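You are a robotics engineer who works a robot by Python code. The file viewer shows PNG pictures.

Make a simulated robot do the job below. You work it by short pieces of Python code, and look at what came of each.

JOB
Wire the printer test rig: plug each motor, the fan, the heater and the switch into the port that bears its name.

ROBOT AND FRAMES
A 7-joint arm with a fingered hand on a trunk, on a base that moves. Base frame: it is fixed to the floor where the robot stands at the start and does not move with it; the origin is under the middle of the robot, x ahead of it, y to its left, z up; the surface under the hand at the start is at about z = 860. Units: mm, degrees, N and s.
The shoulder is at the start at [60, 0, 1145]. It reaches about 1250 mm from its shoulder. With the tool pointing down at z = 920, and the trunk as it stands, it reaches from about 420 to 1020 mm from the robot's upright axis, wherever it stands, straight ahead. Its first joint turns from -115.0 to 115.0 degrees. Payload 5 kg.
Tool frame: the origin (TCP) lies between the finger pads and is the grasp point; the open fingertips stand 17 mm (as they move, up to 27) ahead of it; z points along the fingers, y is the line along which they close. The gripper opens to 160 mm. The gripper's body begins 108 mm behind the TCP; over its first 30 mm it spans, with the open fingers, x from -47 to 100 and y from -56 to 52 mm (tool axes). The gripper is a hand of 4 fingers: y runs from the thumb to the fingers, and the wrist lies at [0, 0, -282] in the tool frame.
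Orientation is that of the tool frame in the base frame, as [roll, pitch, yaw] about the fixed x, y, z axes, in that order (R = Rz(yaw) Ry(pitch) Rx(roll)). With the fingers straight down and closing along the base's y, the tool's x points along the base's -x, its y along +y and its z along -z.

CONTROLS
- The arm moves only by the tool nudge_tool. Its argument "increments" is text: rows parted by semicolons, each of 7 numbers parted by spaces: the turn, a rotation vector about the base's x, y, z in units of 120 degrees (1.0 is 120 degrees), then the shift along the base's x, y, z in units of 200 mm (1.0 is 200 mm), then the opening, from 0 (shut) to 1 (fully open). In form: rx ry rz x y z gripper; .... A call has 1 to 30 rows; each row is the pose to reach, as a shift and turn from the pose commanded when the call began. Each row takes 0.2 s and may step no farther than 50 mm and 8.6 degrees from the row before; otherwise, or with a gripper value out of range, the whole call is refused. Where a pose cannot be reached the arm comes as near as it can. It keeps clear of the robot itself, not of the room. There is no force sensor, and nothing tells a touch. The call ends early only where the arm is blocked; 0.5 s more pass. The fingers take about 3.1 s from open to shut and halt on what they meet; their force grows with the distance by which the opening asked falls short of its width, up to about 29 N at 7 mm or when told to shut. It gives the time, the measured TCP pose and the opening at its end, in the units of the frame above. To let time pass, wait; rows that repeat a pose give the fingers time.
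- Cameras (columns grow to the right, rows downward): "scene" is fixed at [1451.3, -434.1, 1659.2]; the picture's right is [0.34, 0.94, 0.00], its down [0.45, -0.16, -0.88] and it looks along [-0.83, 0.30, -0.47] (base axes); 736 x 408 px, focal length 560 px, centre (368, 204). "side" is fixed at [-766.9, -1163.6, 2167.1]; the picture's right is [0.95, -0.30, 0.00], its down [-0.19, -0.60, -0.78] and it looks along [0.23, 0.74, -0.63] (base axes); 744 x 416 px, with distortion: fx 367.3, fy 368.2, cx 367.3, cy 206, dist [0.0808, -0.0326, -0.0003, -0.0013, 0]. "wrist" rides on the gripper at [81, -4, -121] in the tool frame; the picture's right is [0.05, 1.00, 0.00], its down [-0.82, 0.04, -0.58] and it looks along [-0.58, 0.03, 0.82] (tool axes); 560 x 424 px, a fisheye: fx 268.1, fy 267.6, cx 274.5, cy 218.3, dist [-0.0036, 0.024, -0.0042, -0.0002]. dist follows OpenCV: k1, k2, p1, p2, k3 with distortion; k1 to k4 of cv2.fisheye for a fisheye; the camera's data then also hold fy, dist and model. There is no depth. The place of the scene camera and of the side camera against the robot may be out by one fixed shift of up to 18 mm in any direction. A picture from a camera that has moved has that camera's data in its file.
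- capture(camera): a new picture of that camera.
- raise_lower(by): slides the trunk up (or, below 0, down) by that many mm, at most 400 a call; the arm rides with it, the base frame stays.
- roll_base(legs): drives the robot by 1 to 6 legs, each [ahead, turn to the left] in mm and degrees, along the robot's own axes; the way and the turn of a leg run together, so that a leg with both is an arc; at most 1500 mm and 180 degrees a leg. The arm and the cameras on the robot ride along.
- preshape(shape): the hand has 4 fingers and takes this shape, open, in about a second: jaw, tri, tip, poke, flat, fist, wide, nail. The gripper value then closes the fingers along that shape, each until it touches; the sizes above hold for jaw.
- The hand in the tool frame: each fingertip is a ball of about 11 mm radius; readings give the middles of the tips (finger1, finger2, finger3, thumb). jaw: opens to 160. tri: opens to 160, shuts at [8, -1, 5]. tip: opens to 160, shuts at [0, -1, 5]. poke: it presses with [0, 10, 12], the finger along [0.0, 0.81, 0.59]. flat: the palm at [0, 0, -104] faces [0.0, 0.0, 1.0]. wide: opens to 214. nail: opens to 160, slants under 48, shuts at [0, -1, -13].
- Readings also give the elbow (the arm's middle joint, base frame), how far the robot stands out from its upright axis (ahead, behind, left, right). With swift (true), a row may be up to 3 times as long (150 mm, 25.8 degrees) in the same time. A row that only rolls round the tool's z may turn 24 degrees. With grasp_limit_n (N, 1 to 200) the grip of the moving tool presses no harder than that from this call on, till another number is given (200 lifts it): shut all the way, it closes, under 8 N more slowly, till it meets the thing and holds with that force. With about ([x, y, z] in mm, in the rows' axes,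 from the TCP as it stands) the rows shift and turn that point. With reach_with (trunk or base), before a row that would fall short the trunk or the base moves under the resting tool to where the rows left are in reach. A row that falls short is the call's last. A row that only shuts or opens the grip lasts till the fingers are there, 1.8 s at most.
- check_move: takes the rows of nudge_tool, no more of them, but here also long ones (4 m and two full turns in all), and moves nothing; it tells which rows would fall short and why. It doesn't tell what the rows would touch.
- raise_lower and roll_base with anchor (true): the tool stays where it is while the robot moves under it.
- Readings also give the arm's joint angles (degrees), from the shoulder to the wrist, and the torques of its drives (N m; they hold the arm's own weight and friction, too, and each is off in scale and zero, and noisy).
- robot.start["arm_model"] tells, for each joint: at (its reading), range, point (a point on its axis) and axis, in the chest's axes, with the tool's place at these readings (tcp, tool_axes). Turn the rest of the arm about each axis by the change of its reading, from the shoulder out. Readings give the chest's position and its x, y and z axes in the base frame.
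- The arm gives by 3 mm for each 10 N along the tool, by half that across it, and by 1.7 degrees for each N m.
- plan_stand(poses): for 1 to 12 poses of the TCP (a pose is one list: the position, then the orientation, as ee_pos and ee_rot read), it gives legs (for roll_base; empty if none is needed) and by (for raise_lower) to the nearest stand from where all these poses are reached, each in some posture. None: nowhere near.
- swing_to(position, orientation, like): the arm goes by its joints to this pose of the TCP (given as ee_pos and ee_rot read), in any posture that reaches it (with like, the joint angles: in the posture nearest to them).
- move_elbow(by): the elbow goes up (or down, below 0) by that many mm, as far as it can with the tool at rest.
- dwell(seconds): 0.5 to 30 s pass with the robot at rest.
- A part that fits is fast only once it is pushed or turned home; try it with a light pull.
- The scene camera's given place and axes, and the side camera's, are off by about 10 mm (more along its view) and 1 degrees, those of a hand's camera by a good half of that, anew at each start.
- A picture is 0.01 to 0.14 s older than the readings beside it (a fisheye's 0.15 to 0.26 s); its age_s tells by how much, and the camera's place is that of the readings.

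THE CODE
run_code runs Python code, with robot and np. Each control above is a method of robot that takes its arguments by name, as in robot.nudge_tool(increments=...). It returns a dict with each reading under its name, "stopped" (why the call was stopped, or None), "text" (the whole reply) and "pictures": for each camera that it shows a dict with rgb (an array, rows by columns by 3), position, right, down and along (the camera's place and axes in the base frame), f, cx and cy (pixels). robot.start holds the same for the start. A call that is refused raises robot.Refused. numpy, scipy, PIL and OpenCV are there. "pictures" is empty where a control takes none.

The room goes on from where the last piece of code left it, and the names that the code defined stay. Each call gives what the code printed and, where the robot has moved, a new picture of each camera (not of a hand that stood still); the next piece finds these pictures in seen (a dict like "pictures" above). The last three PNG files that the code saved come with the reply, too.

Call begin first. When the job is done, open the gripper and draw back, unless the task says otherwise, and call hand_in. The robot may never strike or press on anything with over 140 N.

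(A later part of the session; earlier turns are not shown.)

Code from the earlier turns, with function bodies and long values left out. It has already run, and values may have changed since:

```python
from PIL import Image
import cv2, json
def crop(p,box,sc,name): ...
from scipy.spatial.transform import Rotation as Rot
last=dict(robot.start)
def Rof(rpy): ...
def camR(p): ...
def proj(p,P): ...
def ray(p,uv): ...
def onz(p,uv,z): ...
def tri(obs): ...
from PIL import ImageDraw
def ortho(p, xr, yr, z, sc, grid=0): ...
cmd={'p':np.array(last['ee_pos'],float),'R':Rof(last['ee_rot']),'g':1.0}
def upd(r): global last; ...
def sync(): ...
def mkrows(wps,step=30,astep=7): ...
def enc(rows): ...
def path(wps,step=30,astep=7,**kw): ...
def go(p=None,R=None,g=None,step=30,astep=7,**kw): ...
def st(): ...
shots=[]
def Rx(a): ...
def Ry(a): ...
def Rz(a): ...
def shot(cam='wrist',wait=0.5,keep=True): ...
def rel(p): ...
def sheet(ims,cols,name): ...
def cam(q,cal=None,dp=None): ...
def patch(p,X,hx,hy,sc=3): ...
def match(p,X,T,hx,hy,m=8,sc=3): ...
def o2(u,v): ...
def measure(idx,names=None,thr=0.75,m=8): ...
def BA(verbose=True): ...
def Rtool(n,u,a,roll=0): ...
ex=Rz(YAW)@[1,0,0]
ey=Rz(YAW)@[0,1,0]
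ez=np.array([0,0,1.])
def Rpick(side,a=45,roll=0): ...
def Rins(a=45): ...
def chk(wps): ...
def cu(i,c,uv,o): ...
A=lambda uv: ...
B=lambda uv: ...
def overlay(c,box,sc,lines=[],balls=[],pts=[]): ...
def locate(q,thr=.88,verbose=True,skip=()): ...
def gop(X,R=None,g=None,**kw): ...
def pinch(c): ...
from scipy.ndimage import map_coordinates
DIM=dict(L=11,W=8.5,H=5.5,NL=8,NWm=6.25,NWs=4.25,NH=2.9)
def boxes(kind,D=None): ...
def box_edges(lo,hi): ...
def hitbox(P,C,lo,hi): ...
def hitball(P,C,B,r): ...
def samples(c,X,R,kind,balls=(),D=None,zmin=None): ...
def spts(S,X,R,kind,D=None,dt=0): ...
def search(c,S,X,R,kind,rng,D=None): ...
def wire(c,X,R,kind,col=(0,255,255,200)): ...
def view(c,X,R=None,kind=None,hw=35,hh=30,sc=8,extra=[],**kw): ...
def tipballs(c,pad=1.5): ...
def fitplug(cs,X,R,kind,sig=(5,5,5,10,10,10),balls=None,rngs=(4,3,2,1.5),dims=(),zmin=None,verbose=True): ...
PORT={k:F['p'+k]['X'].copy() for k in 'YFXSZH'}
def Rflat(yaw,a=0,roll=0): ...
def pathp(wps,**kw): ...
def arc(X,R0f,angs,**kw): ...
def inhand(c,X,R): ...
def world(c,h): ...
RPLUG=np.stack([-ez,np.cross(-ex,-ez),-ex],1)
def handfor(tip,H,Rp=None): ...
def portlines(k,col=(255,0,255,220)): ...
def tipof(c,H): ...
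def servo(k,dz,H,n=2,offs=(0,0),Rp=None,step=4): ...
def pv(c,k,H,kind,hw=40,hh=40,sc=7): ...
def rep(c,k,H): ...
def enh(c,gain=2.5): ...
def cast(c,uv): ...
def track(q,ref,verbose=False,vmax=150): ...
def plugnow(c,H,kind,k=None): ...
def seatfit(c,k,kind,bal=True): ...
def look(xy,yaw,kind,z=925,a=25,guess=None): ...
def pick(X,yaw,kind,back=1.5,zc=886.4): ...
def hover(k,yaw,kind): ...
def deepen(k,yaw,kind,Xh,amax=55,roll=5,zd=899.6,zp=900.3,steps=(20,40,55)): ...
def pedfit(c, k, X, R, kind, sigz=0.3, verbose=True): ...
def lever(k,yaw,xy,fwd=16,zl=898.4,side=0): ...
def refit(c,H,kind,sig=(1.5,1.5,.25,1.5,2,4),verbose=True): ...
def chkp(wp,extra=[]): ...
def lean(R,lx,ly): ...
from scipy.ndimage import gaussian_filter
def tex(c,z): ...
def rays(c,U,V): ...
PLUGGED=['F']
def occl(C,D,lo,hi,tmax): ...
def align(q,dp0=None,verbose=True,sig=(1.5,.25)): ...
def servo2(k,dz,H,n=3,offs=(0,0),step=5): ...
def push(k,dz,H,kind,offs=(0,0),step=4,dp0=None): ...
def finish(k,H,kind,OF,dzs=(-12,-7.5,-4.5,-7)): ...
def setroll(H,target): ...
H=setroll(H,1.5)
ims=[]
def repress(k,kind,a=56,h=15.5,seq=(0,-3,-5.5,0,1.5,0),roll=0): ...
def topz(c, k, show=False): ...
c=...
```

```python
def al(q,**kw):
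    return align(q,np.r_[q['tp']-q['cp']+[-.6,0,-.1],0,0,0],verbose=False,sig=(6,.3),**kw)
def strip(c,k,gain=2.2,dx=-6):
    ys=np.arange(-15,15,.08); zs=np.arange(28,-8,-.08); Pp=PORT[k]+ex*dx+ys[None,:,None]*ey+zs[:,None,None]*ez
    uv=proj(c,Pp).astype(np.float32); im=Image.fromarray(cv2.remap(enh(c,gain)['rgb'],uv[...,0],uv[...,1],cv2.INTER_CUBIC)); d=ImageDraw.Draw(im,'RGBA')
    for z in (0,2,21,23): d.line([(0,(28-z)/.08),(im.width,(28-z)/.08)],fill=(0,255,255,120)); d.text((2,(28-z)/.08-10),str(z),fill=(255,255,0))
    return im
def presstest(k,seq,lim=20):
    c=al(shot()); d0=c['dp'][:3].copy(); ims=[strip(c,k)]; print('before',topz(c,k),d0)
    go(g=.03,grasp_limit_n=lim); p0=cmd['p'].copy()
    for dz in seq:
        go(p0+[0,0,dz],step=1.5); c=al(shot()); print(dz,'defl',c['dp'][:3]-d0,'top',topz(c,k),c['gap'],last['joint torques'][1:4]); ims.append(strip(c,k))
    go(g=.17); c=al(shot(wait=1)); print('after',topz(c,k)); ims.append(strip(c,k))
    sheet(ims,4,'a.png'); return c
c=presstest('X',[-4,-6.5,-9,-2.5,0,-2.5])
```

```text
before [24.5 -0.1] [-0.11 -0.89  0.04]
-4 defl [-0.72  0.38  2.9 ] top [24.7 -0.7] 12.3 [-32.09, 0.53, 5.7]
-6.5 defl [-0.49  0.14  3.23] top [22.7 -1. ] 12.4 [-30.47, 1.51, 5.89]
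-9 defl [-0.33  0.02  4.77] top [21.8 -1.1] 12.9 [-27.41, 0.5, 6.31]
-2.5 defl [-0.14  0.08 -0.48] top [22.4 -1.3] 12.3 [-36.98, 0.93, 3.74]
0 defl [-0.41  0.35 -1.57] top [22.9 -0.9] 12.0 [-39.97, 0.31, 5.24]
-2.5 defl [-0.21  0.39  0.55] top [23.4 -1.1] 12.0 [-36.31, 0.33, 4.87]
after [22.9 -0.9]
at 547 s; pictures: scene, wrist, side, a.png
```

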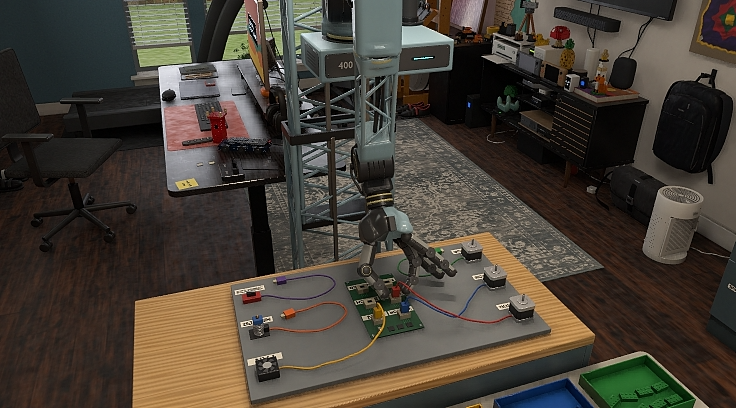

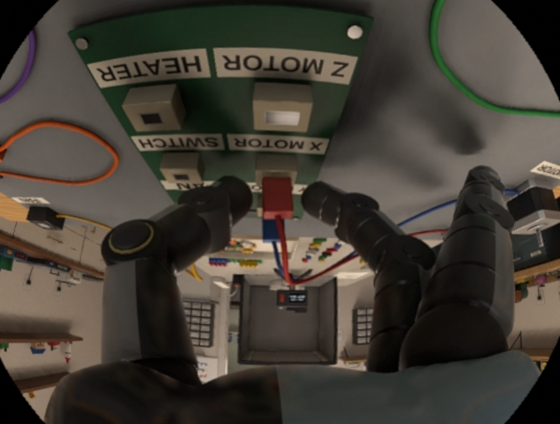

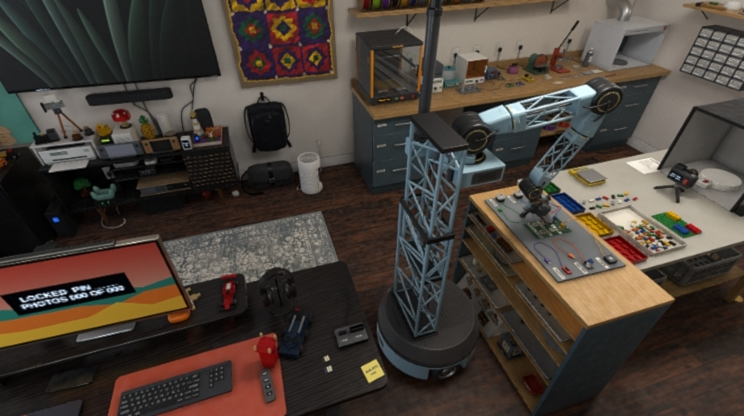

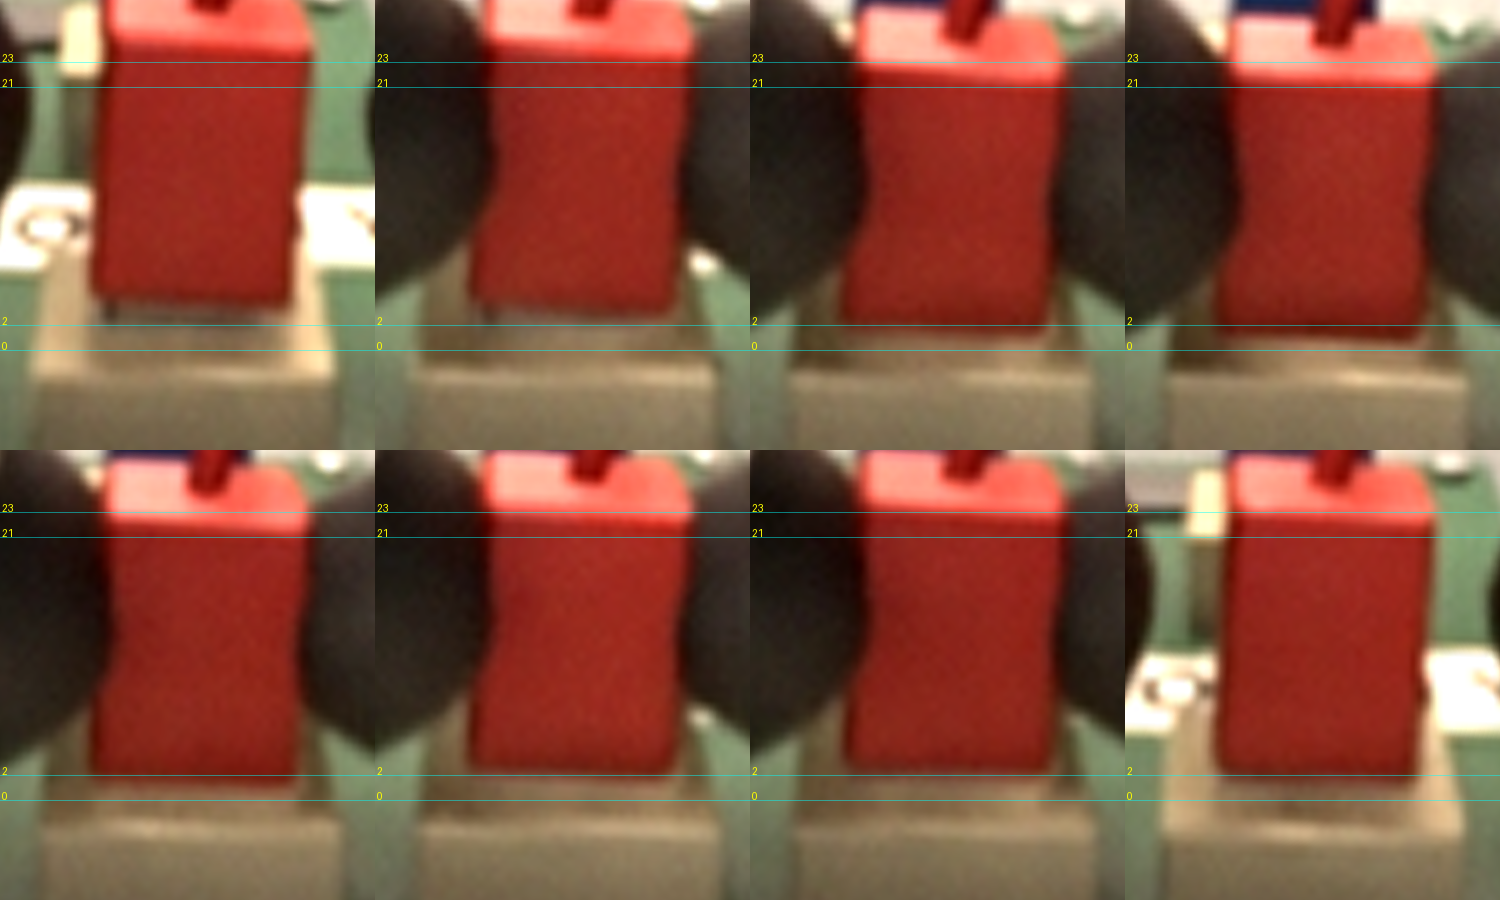

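```python
gop(PORT['X']+[0,-.3,17]+servo.corr,Rtool(-ez,-ex,56),step=2)
c=presstest('X',[-4,-7,-9.5,-11.5,-5,-3],lim=28)
```

```text
before [22.9 -0.9] [ 0.49 -0.97 -0.53]
-4 defl [-0.31  0.21  2.69] top [22.2 -1.1] 13.0 [-32.87, 0.35, 6.2]
-7 defl [-0.39 -0.22  5.  ] top [22.2 -0.9] 13.1 [-27.64, 0.75, 7.54]
-9.5 defl [-0.24 -0.49  6.53] top [21.4 -1.2] 13.3 [-24.38, 0.01, 7.48]
-11.5 defl [-0.73 -0.54  8.25] top [21.6 -1.2] 13.8 [-22.71, 0.52, 8.17]
-5 defl [-0.55 -0.72  2.64] top [21.8 -1.1] 13.7 [-29.67, 0.48, 7.47]
-3 defl [-0.68 -0.56  1.27] top [21.7 -0.8] 13.2 [-33.19, 1.45, 6.95]
after [21.6 -0.5]
at 560 s; pictures: scene, wrist, side, a.png
```

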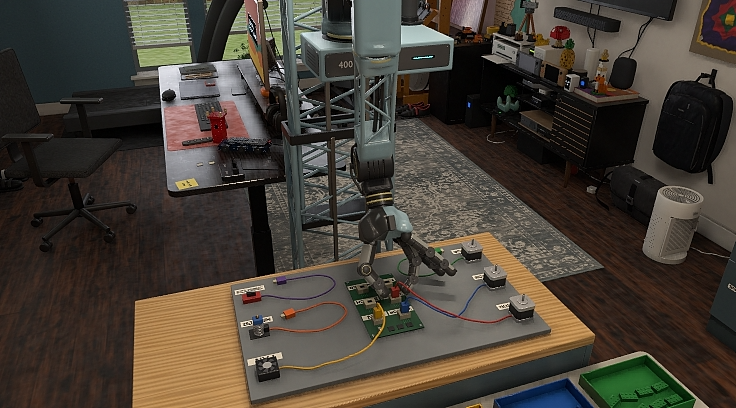

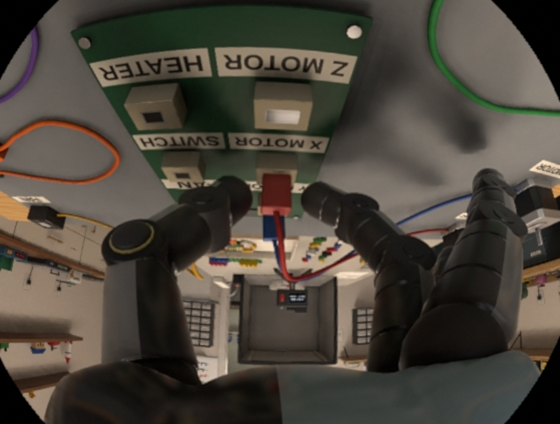

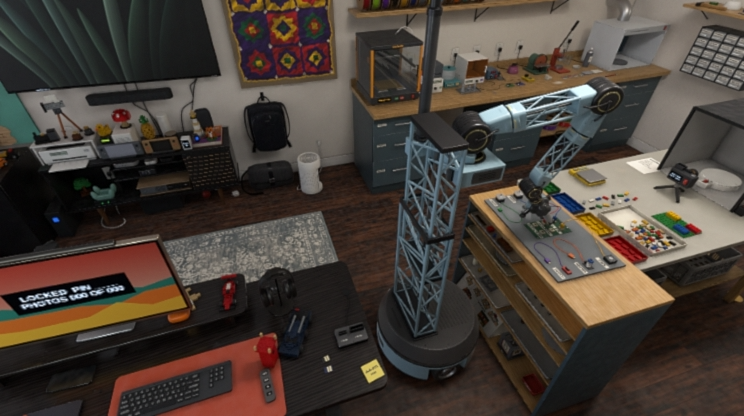

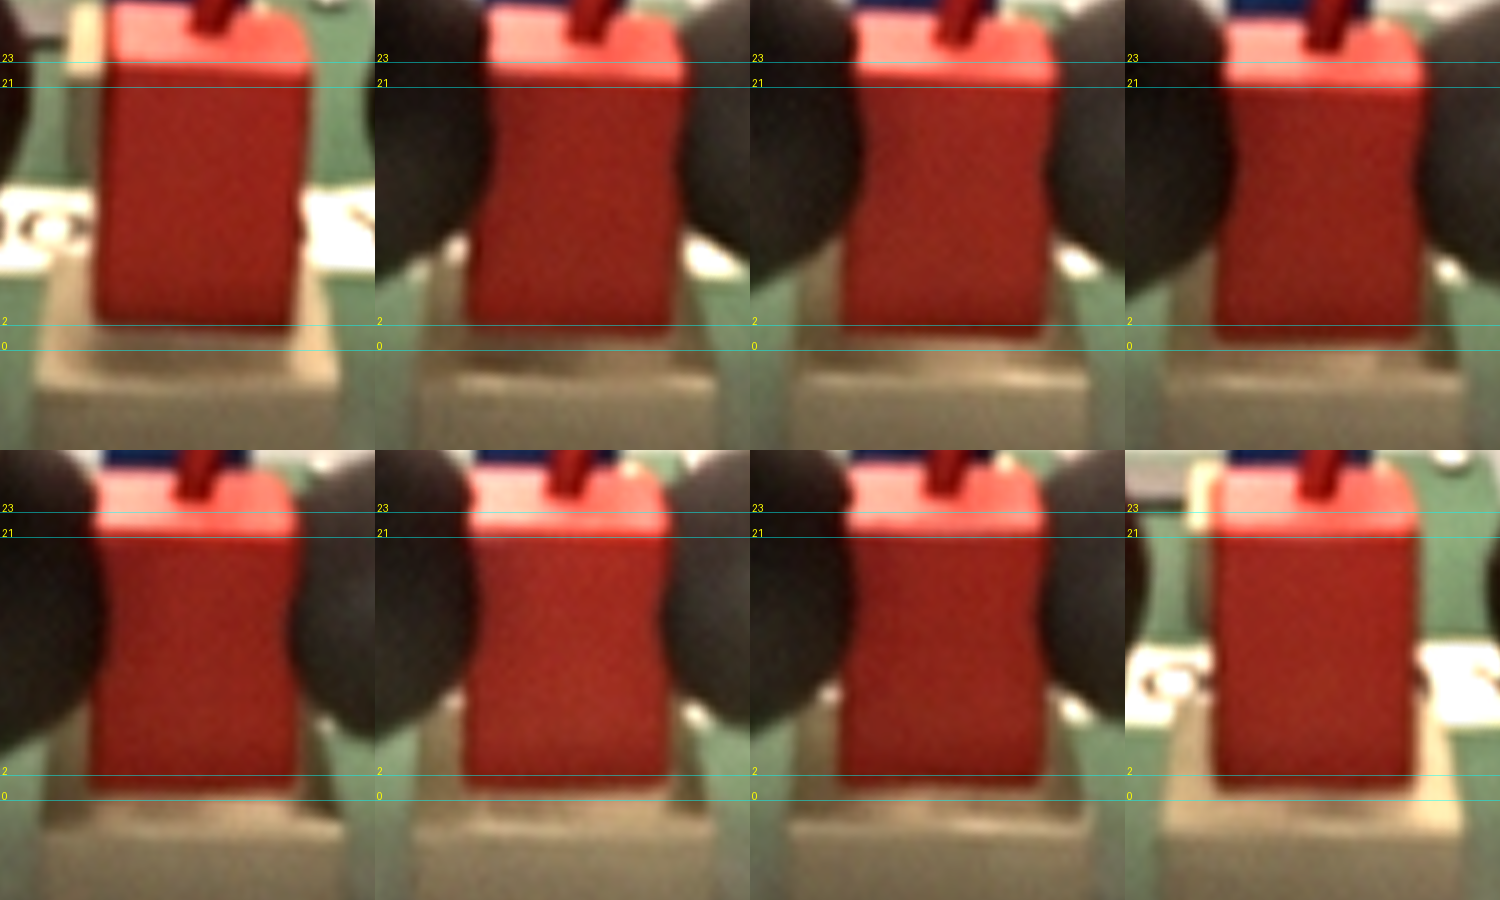

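```python
gop(PORT['X']+[0,-.3,16]+servo.corr,Rtool(-ez,-ex,56),step=2)
c=presstest('X',[0,1.5,2.5,0,-6,-1],lim=20)
```

```text
before [21.9 -0.4] [-0.63 -1.43 -0.04]
0 defl [ 0.13 -0.01 -0.41] top [21.6 -1. ] 14.9 [-34.97, 1.44, 5.19]
1.5 defl [ 0.41 -0.09 -1.54] top [22.  -1.3] 14.6 [-38.95, 1.42, 4.11]
2.5 defl [-0.19  0.26 -1.89] top [22.1 -1.1] 14.1 [-38.67, 1.85, 5.2]
0 defl [0.04 0.17 0.21] top [22.1 -1. ] 14.2 [-37.02, 1.48, 4.42]
-6 defl [0.08 0.12 4.26] top [21.6 -1.5] 14.5 [-27.88, 2.12, 6.96]
-1 defl [0.24 0.06 0.37] top [21.5 -1.2] 14.3 [-35.57, 2.28, 4.69]
after [21.9 -0.4]
at 572 s; pictures: scene, wrist, side, a.png
```

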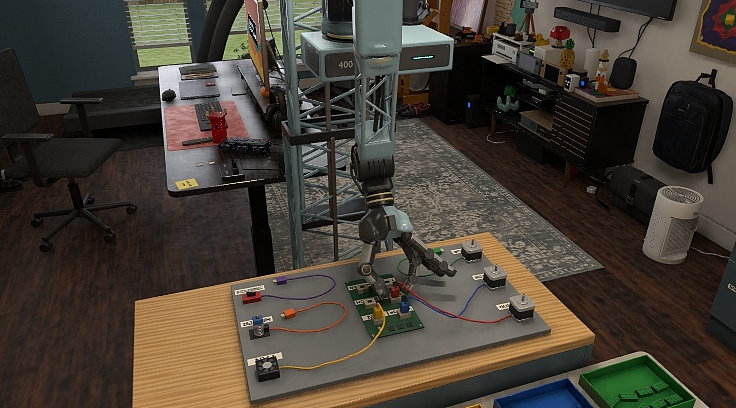

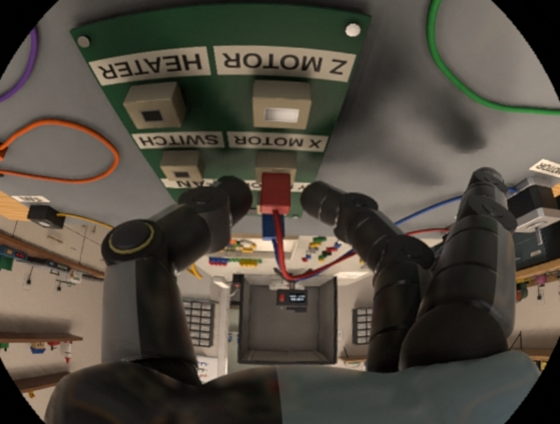

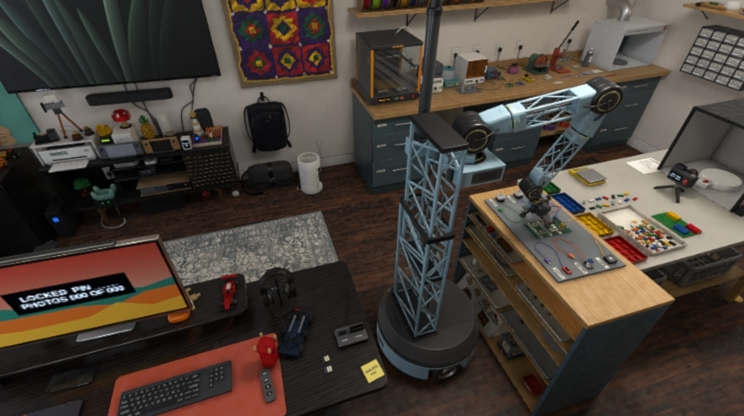

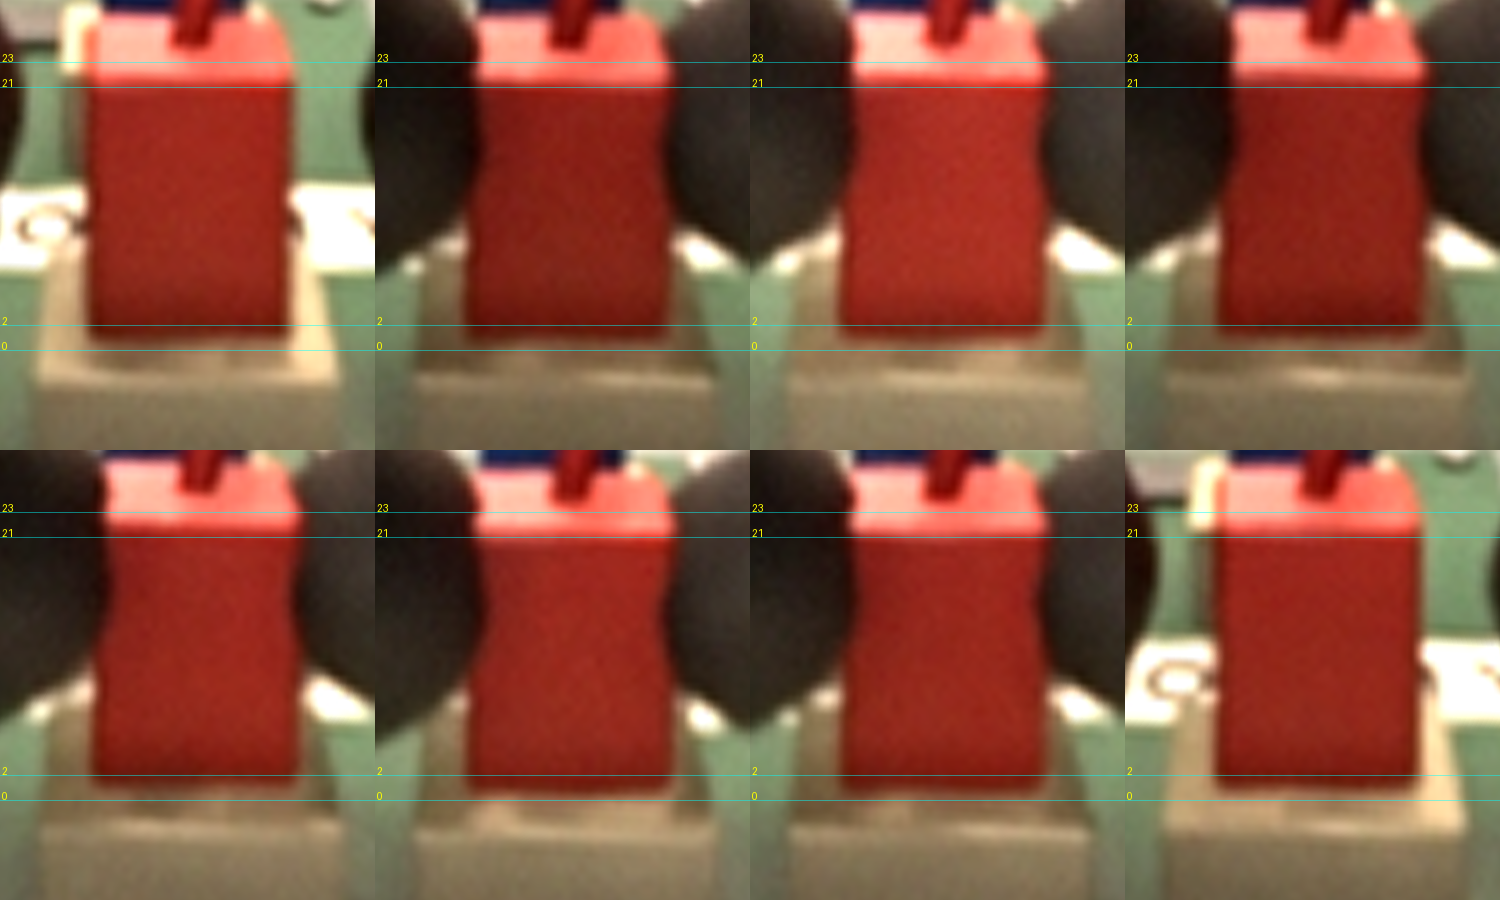

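```python
go(cmd['p']-cmd['R'][:,2]*40,step=8); gop([540,-95,950],Rins(50),g=.3,step=8)
c=al(shot()); print('X',topz(c,'X'),'Y',topz(c,'Y'),'F',topz(c,'F'))
sheet([strip(c,k) for k in 'FYX'],3,'a.png')
gop([590,-85,1000],Rins(80),step=10); c2=locate(shot()); crop(c2,(120,0,440,240),4,'b.png')
```

```text
X [21.7 -0.2] Y [23.2 -0.4] F [21.7 -1.2]
loc ['s2', 'lF', 'lX', 'lS', 'pS', 'pH', 'mY', 'mH', 'mF'] dp [-0.54 -0.86 -0.03  0.03  0.03  0.21] meas [ 0.18 -0.92  0.18] rms 0.06584216901752658
at 578 s; pictures: scene, wrist, side, a.png, b.png
```

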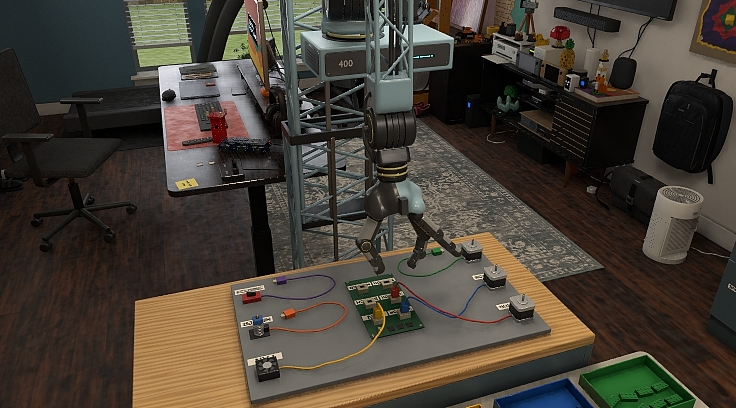

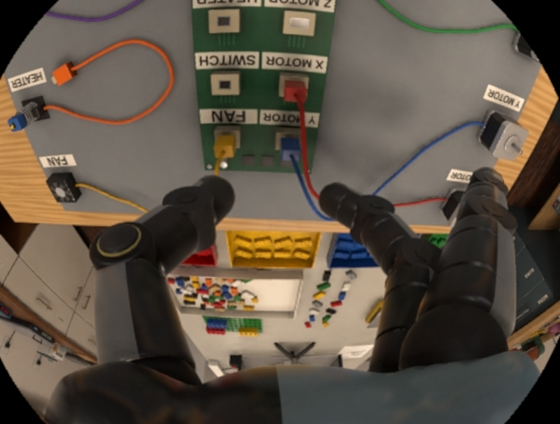

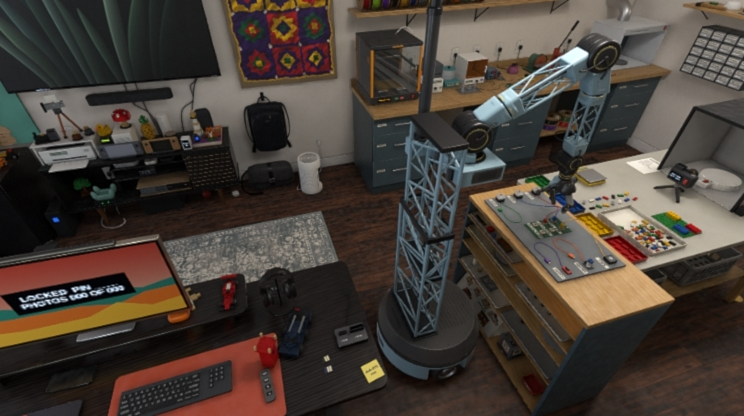

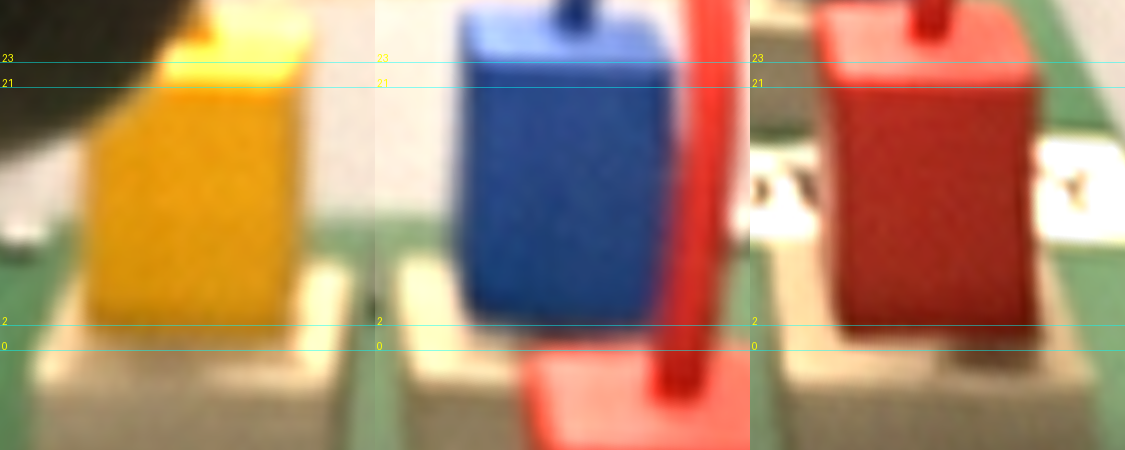

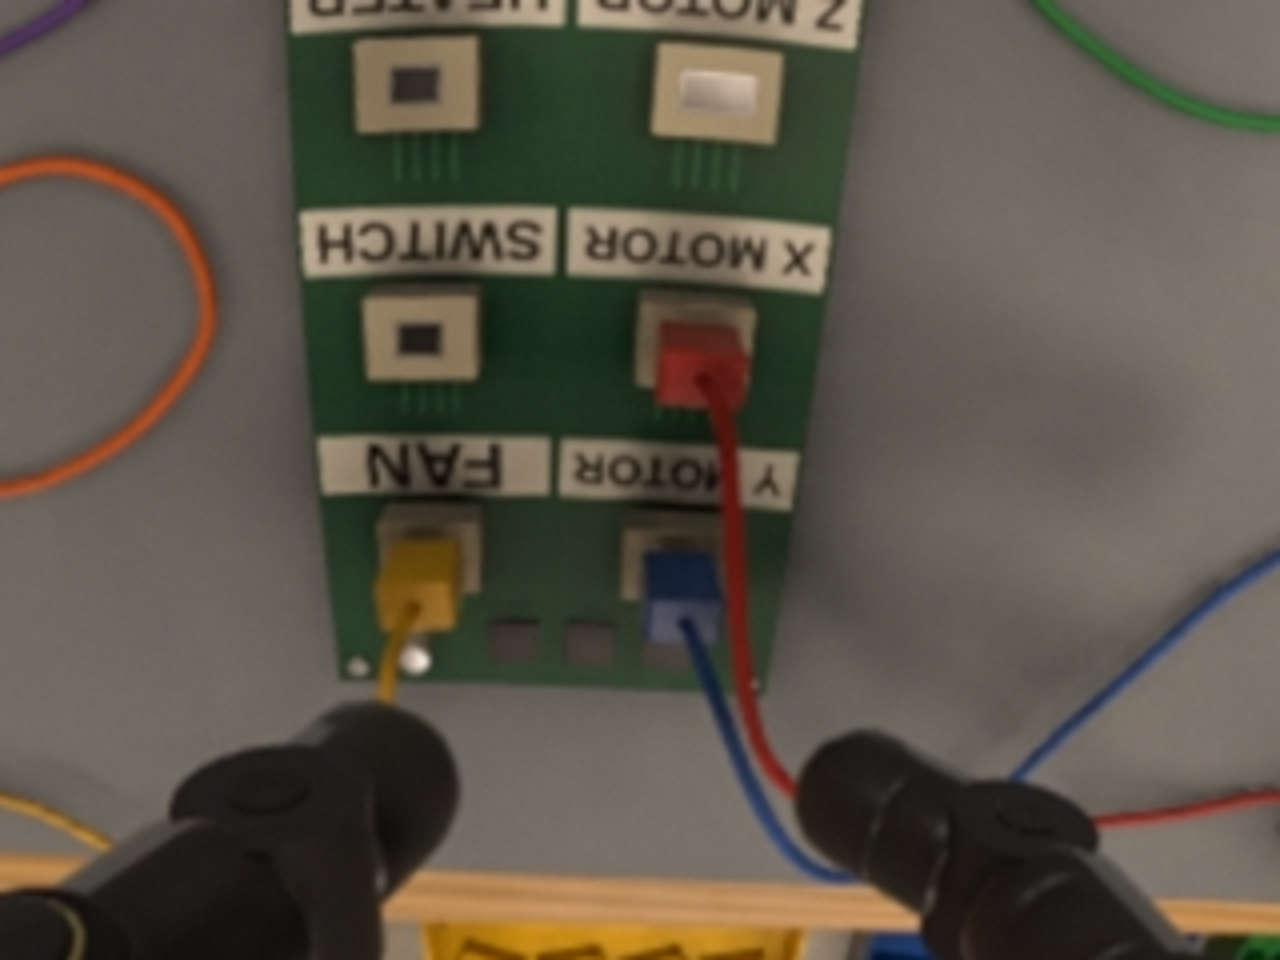

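```python
Rg=Rflat(88.55,35); Pg=PORT['Y']+[0,0,16]
wp=[([600,-110,1030],Rflat(135,10)),(Pg-Rg[:,2]*110,Rg),(Pg-Rg[:,2]*45,Rg)]
if chkp(wp+[(Pg,Rg)]):
    go(g=.14); pathp(wp,step=12); c=locate(shot()); st()
    Xs=PORT['Y']+[0,0,DIM['L']+2]
    view(enh(c,1.5),Xs,RPLUG,'m',hw=130,hh=100,sc=5).save('a.png')
```

```text
every row is in reach
loc ['s1', 's2', 's3', 'lZ', 'pZ'] dp [ 0.03 -0.4   0.98  0.01  0.15  0.3 ] meas [-0.58 -0.07  2.82] rms 0.04124739340194207
t 584.6 pos [611.3, -101.8, 952.9] rot [180.0, -35.1, 88.8] err [-0.58 -0.07  2.82] [ 0.1  -0.    0.25] gap 22.3 q [33.9, 66.0, 10.0, 102.8, 39.4, 35.5, -64.5]
at 585 s; pictures: scene, wrist, side, a.png
```

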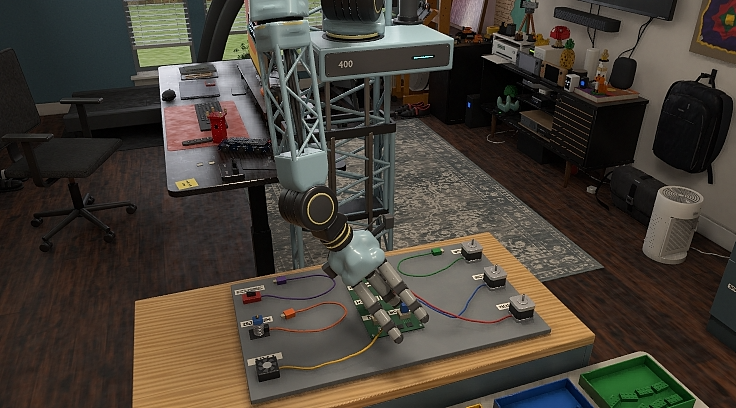

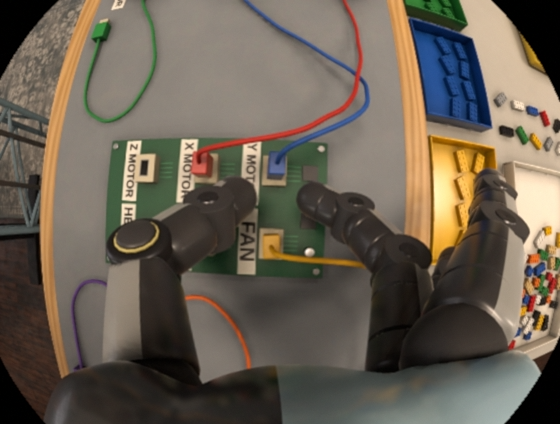

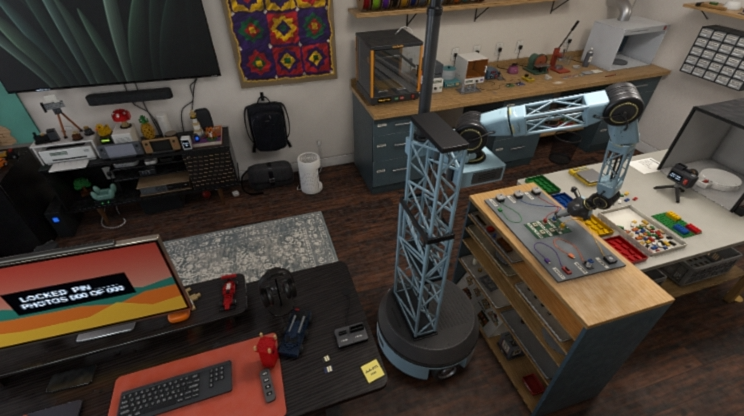

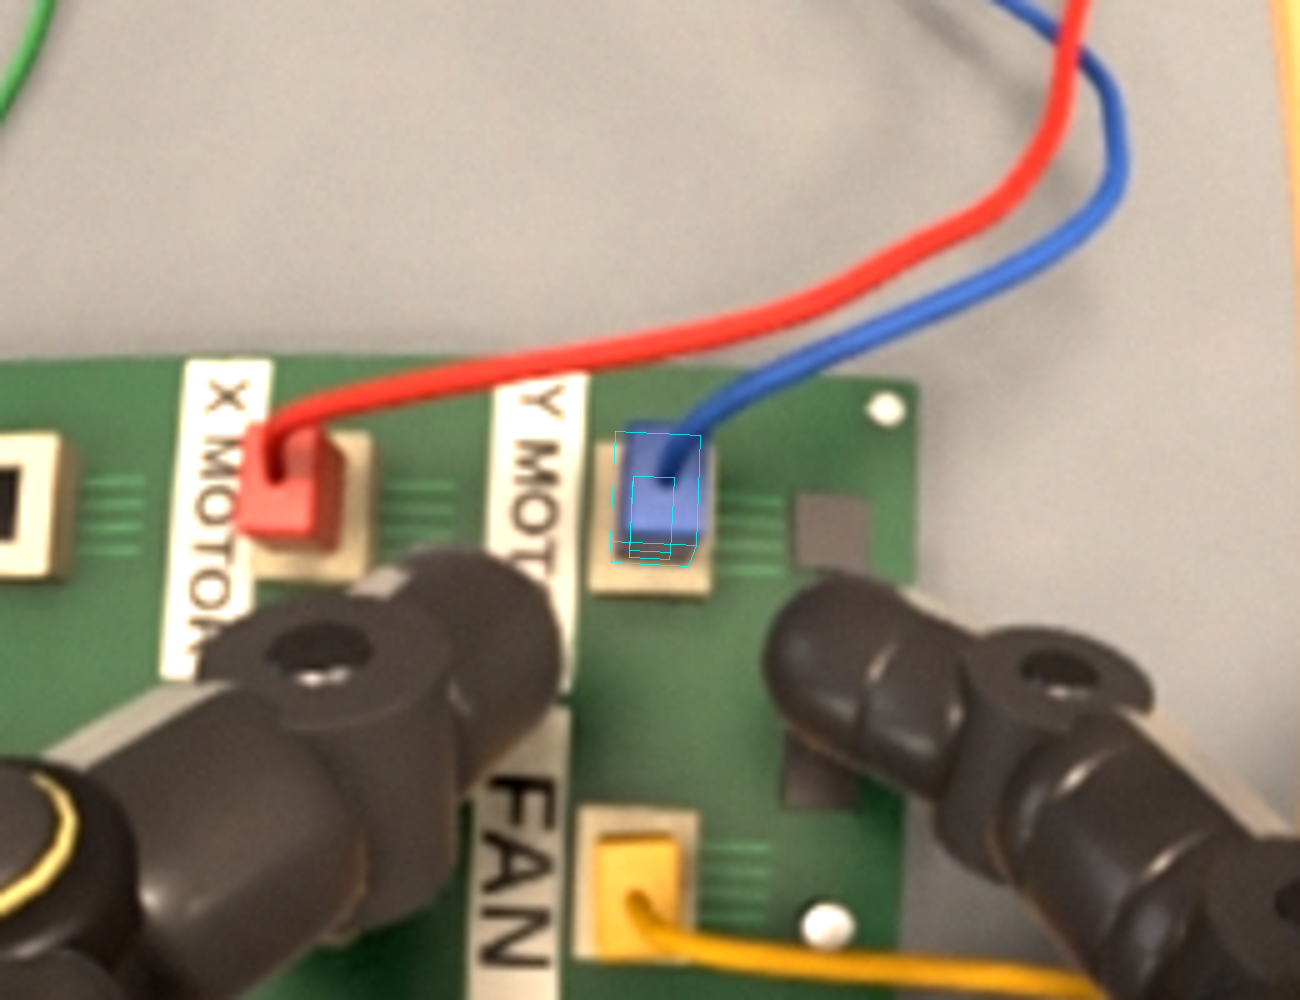

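```python
gop(Pg+[0.3,.6,0.5],Rg,step=6); c=al(shot()); d0=c['dp'][:3].copy(); print(pinch(c),d0,last['joint torques'])
Xs=PORT['Y']+[0,0,DIM['L']+.7]
ims=[view(enh(c,1.5),Xs,RPLUG,'m',hw=36,hh=30,sc=5.5)]
go(g=.02,grasp_limit_n=25); p0=cmd['p'].copy()
for dz in [0,-4,-7,-9.5,-3,0.5,-7,-2.5]:
    go(p0+[0,0,dz],step=1.5); c=al(shot()); print(dz,'defl',c['dp'][:3]-d0,'meas',c['tp']-c['cp'],'pinch z',pinch(c)[2],c['gap'],last['joint torques'][1:4]); 
    if dz in (0,-4,-9.5,.5,-2.5): ims.append(view(enh(c,1.5),Xs,RPLUG,'m',hw=36,hh=30,sc=5.5))
go(g=.14); c=al(shot(wait=1)); ims.append(view(enh(c,1.5),Xs,RPLUG,'m',hw=36,hh=30,sc=5.5))
sheet(ims,4,'a.png')
```

```text
[610.94 -73.51 908.29] [-0.47 -1.28 -1.1 ] [-0.27, -42.35, 4.43, -2.68, 0.03, 0.92, 0.33]
0 defl [-0.22 -0.06 -0.42] meas [-0.03 -1.97 -1.61] pinch z 907.866876242393 9.4 [-45.45, 5.5, -3.07]
-4 defl [ 0.28 -0.08  4.16] meas [ 0.47 -1.87  3.19] pinch z 908.43957088597 9.5 [-42.2, 2.35, -2.81]
-7 defl [-0.35 -0.19  5.59] meas [-0.33 -1.97  5.09] pinch z 906.8727804685408 9.6 [-39.31, 1.73, -3.4]
-9.5 defl [-0.48 -0.38  7.61] meas [-0.43 -1.97  7.29] pinch z 906.3893306417322 9.8 [-36.83, 0.31, -3.08]
-3 defl [-0.43 -0.2   2.45] meas [-0.53 -1.87  1.49] pinch z 907.7238489018603 9.8 [-42.77, 5.29, -3.6]
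0.5 defl [ 0.42  0.47 -1.01] meas [ 0.87 -0.97 -2.81] pinch z 907.7744495498823 9.8 [-46.9, 5.96, -3.19]
-7 defl [-0.02  0.27  5.68] meas [ 0.07 -1.17  5.39] pinch z 906.9547878269807 9.7 [-37.57, 2.05, -3.47]
-2.5 defl [-0.02  0.2   2.15] meas [-0.03 -1.17  1.39] pinch z 907.9173923682586 9.6 [-41.78, 3.89, -3.25]
at 604 s; pictures: scene, wrist, side, a.png
```

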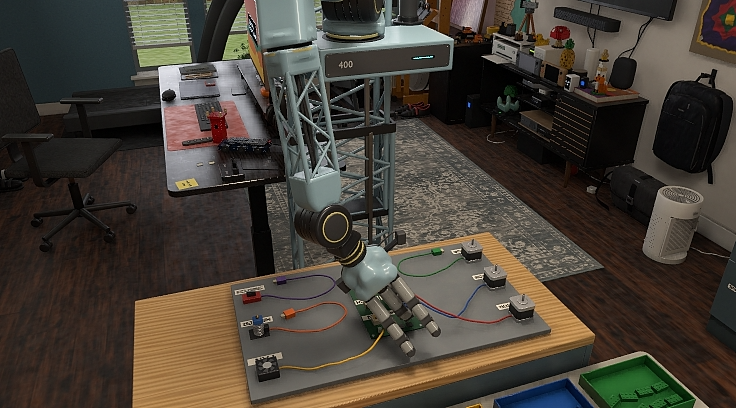

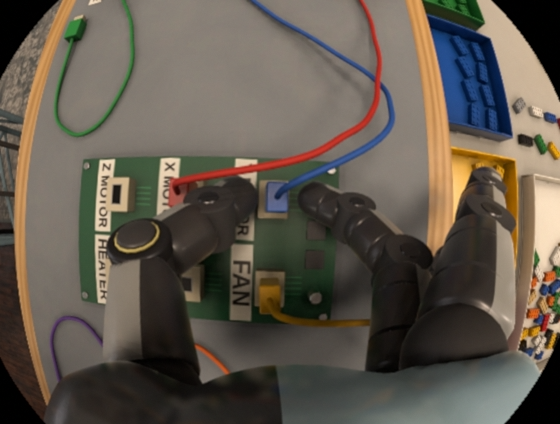

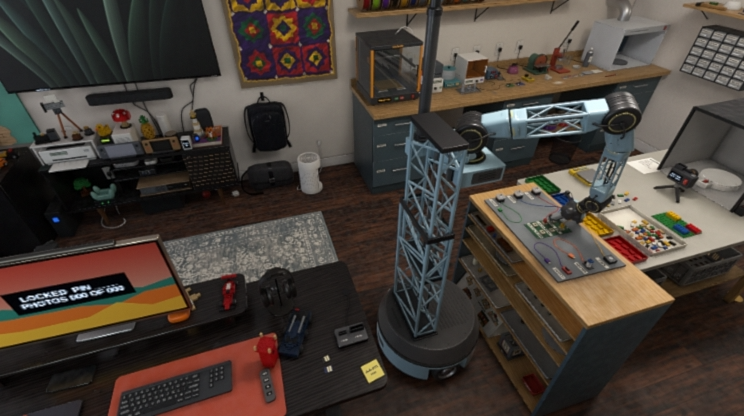

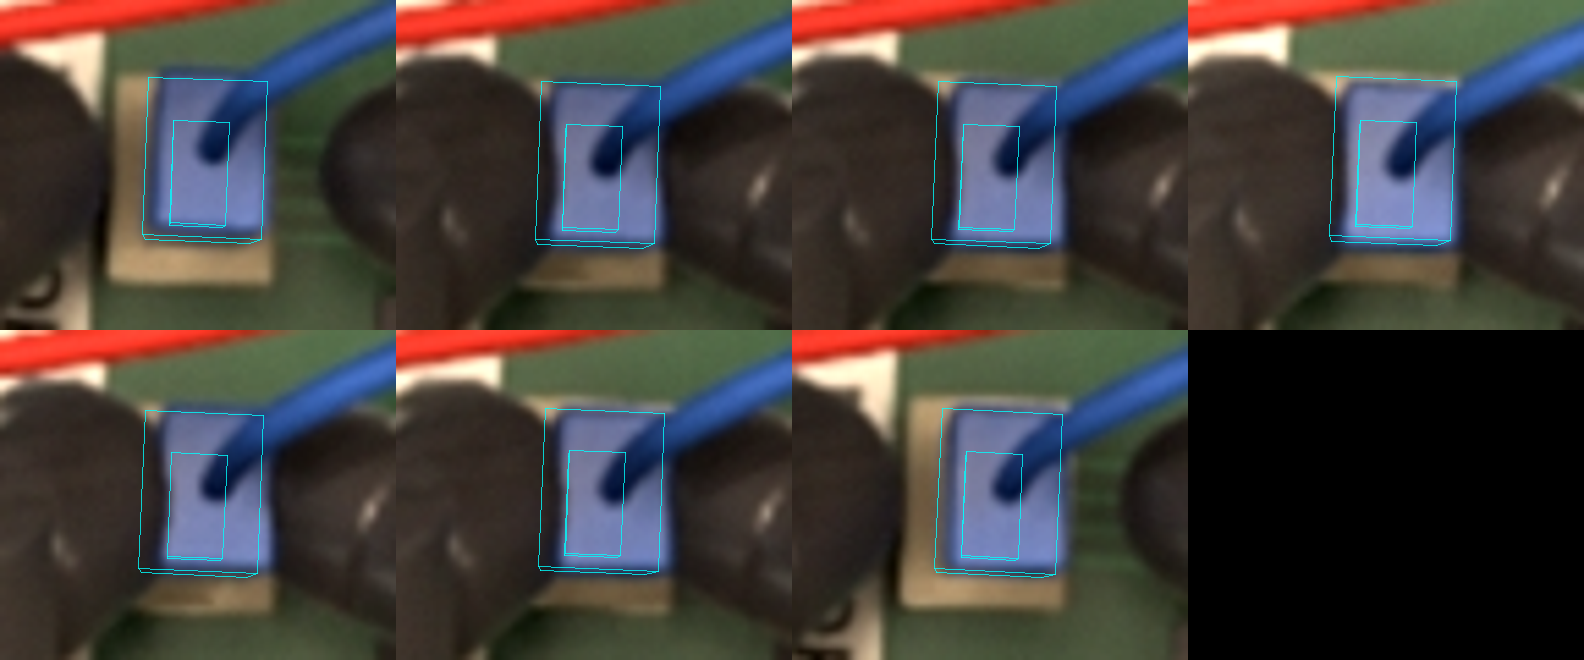

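```python
go(p0+[0,0,-1]); go(g=.02,grasp_limit_n=25); ims=[]
for d in [(-1.5,0,-2),(-2.5,0,-6),(-2.5,0,-9.5),(-1.5,0,-3)]:
    go(p0+d,step=1.2); c=al(shot()); print(d,'defl',c['dp'][:3]-d0,'meas',c['tp']-c['cp'],'pinch',pinch(c),c['gap'],last['joint torques'][1:4]); ims.append(view(enh(c,1.5),Xs,RPLUG,'m',hw=36,hh=30,sc=5.5))
go(g=.14); c=al(shot(wait=1)); ims.append(view(enh(c,1.5),Xs,RPLUG,'m',hw=36,hh=30,sc=5.5)); ctop=c
sheet(ims,5,'a.png')
go(cmd['p']-Rg[:,2]*70,step=10); pathp([([590,-110,1030],Rflat(135,10)),([545,-100,1000],Rins(70)),([535,-100,950],Rins(50))],step=15); go(g=.45); st()
c=al(shot()); print('X',topz(c,'X'),'Y',topz(c,'Y'),'F',topz(c,'F'))
sheet([strip(c,k) for k in 'FYX'],3,'b.png')
```

```text
(-1.5, 0, -2) defl [1.47 1.01 1.39] meas [ 1.87 -0.17  0.49] pinch [610.88 -72.53 907.66] 7.3 [-40.15, 3.85, -2.07]
(-2.5, 0, -6) defl [1.47 0.1  3.98] meas [ 1.67 -1.57  2.99] pinch [609.91 -73.42 906.26] 7.5 [-36.39, 1.52, -1.33]
(-2.5, 0, -9.5) defl [0.59 1.16 6.01] meas [0.67 0.03 6.89] pinch [609.03 -72.38 904.78] 8.8 [-34.73, -1.44, -1.71]
(-1.5, 0, -3) defl [0.63 0.76 0.85] meas [ 1.27 -0.67 -0.01] pinch [610.04 -72.77 906.14] 8.3 [-41.57, 3.74, -2.59]
t 622.3 pos [530.9, -98.4, 953.3] rot [179.9, 39.7, 178.5] err [-0.73  0.01 -0.76] [0.08 0.3  0.01] gap 70.8 q [20.2, 68.3, 1.8, 139.1, -11.2, -65.8, -100.5]
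X [21.4 -0.7] Y [21.9 -0.3] F [22.8  0.1]
at 623 s; pictures: scene, wrist, side, a.png, b.png
```

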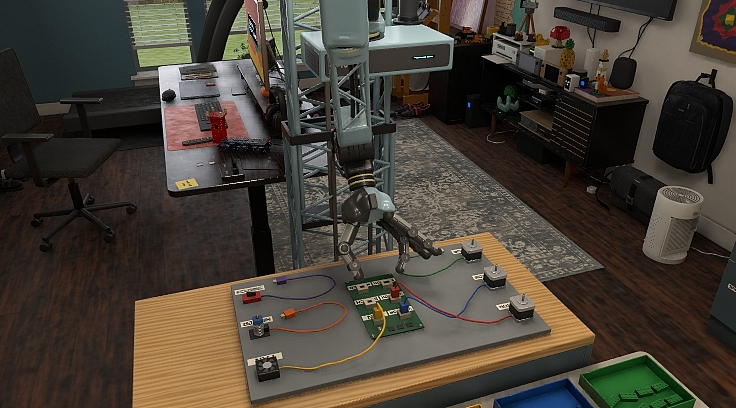

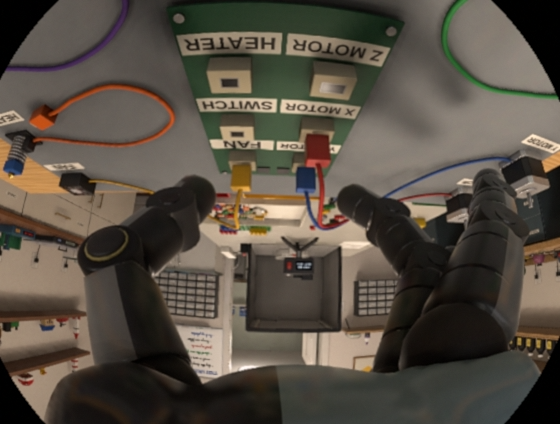

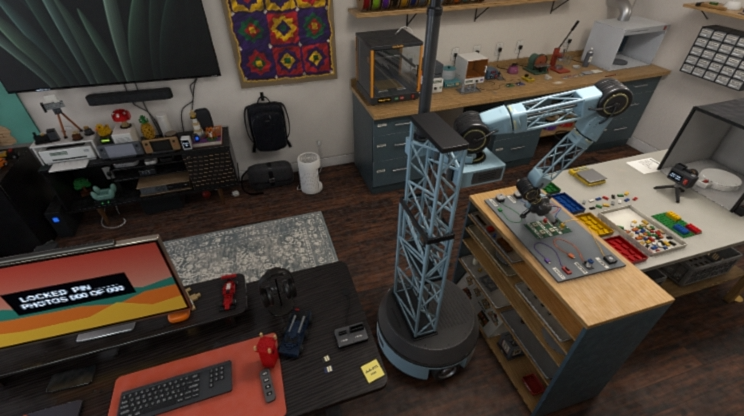

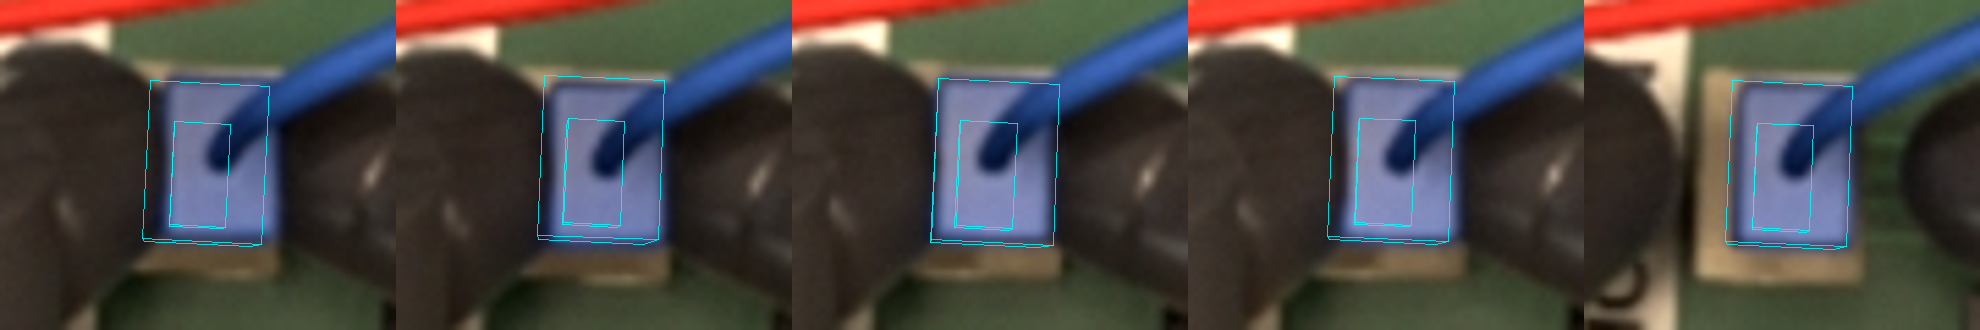

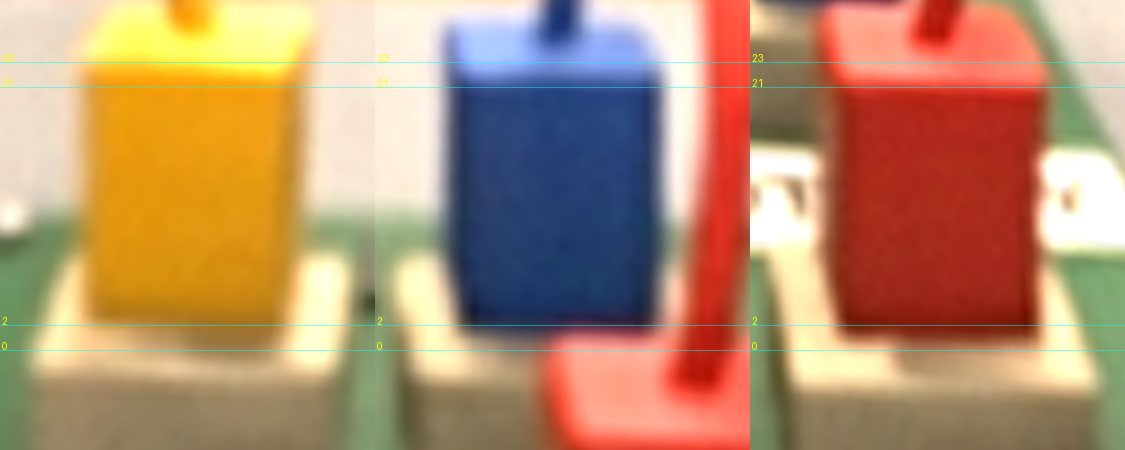

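```python
def seat3(cs,k,kind):
    Xs=PORT[k]+[0,0,DIM['L']+.7]
    X,R=fitplug(cs,Xs,RPLUG,kind,sig=(2,1,1,3,3,3),zmin=893.5,balls=[tipballs(c,1) for c in cs],rngs=(2.5,2,1.5),verbose=False)
    e=X-PORT[k]-[0,0,DIM['L']]; print(k,'offset',np.array([e@ex,e@ey,e[2]]),'tilt',np.degrees(Rot.from_matrix(RPLUG.T@R).as_rotvec())); return X,R
ims=[]
for k,kind in [('F','s'),('Y','m'),('X','m')]:
    X,R=seat3([ctop,c],k,kind); ims+=[view(enh(q,1.5),X,R,kind,hw=25,hh=25,sc=8) for q in (ctop,c)]
sheet(ims[0::2]+ims[1::2],3,'a.png')
```

```text
F offset [0.05 0.09 1.84] tilt [-1.52  0.28 -0.96]
Y offset [0.38 0.07 0.83] tilt [-0.21  0.47  0.42]
X offset [-0.25  0.51  0.73] tilt [-0.95  0.6   2.56]
at 623 s; pictures: a.png
```

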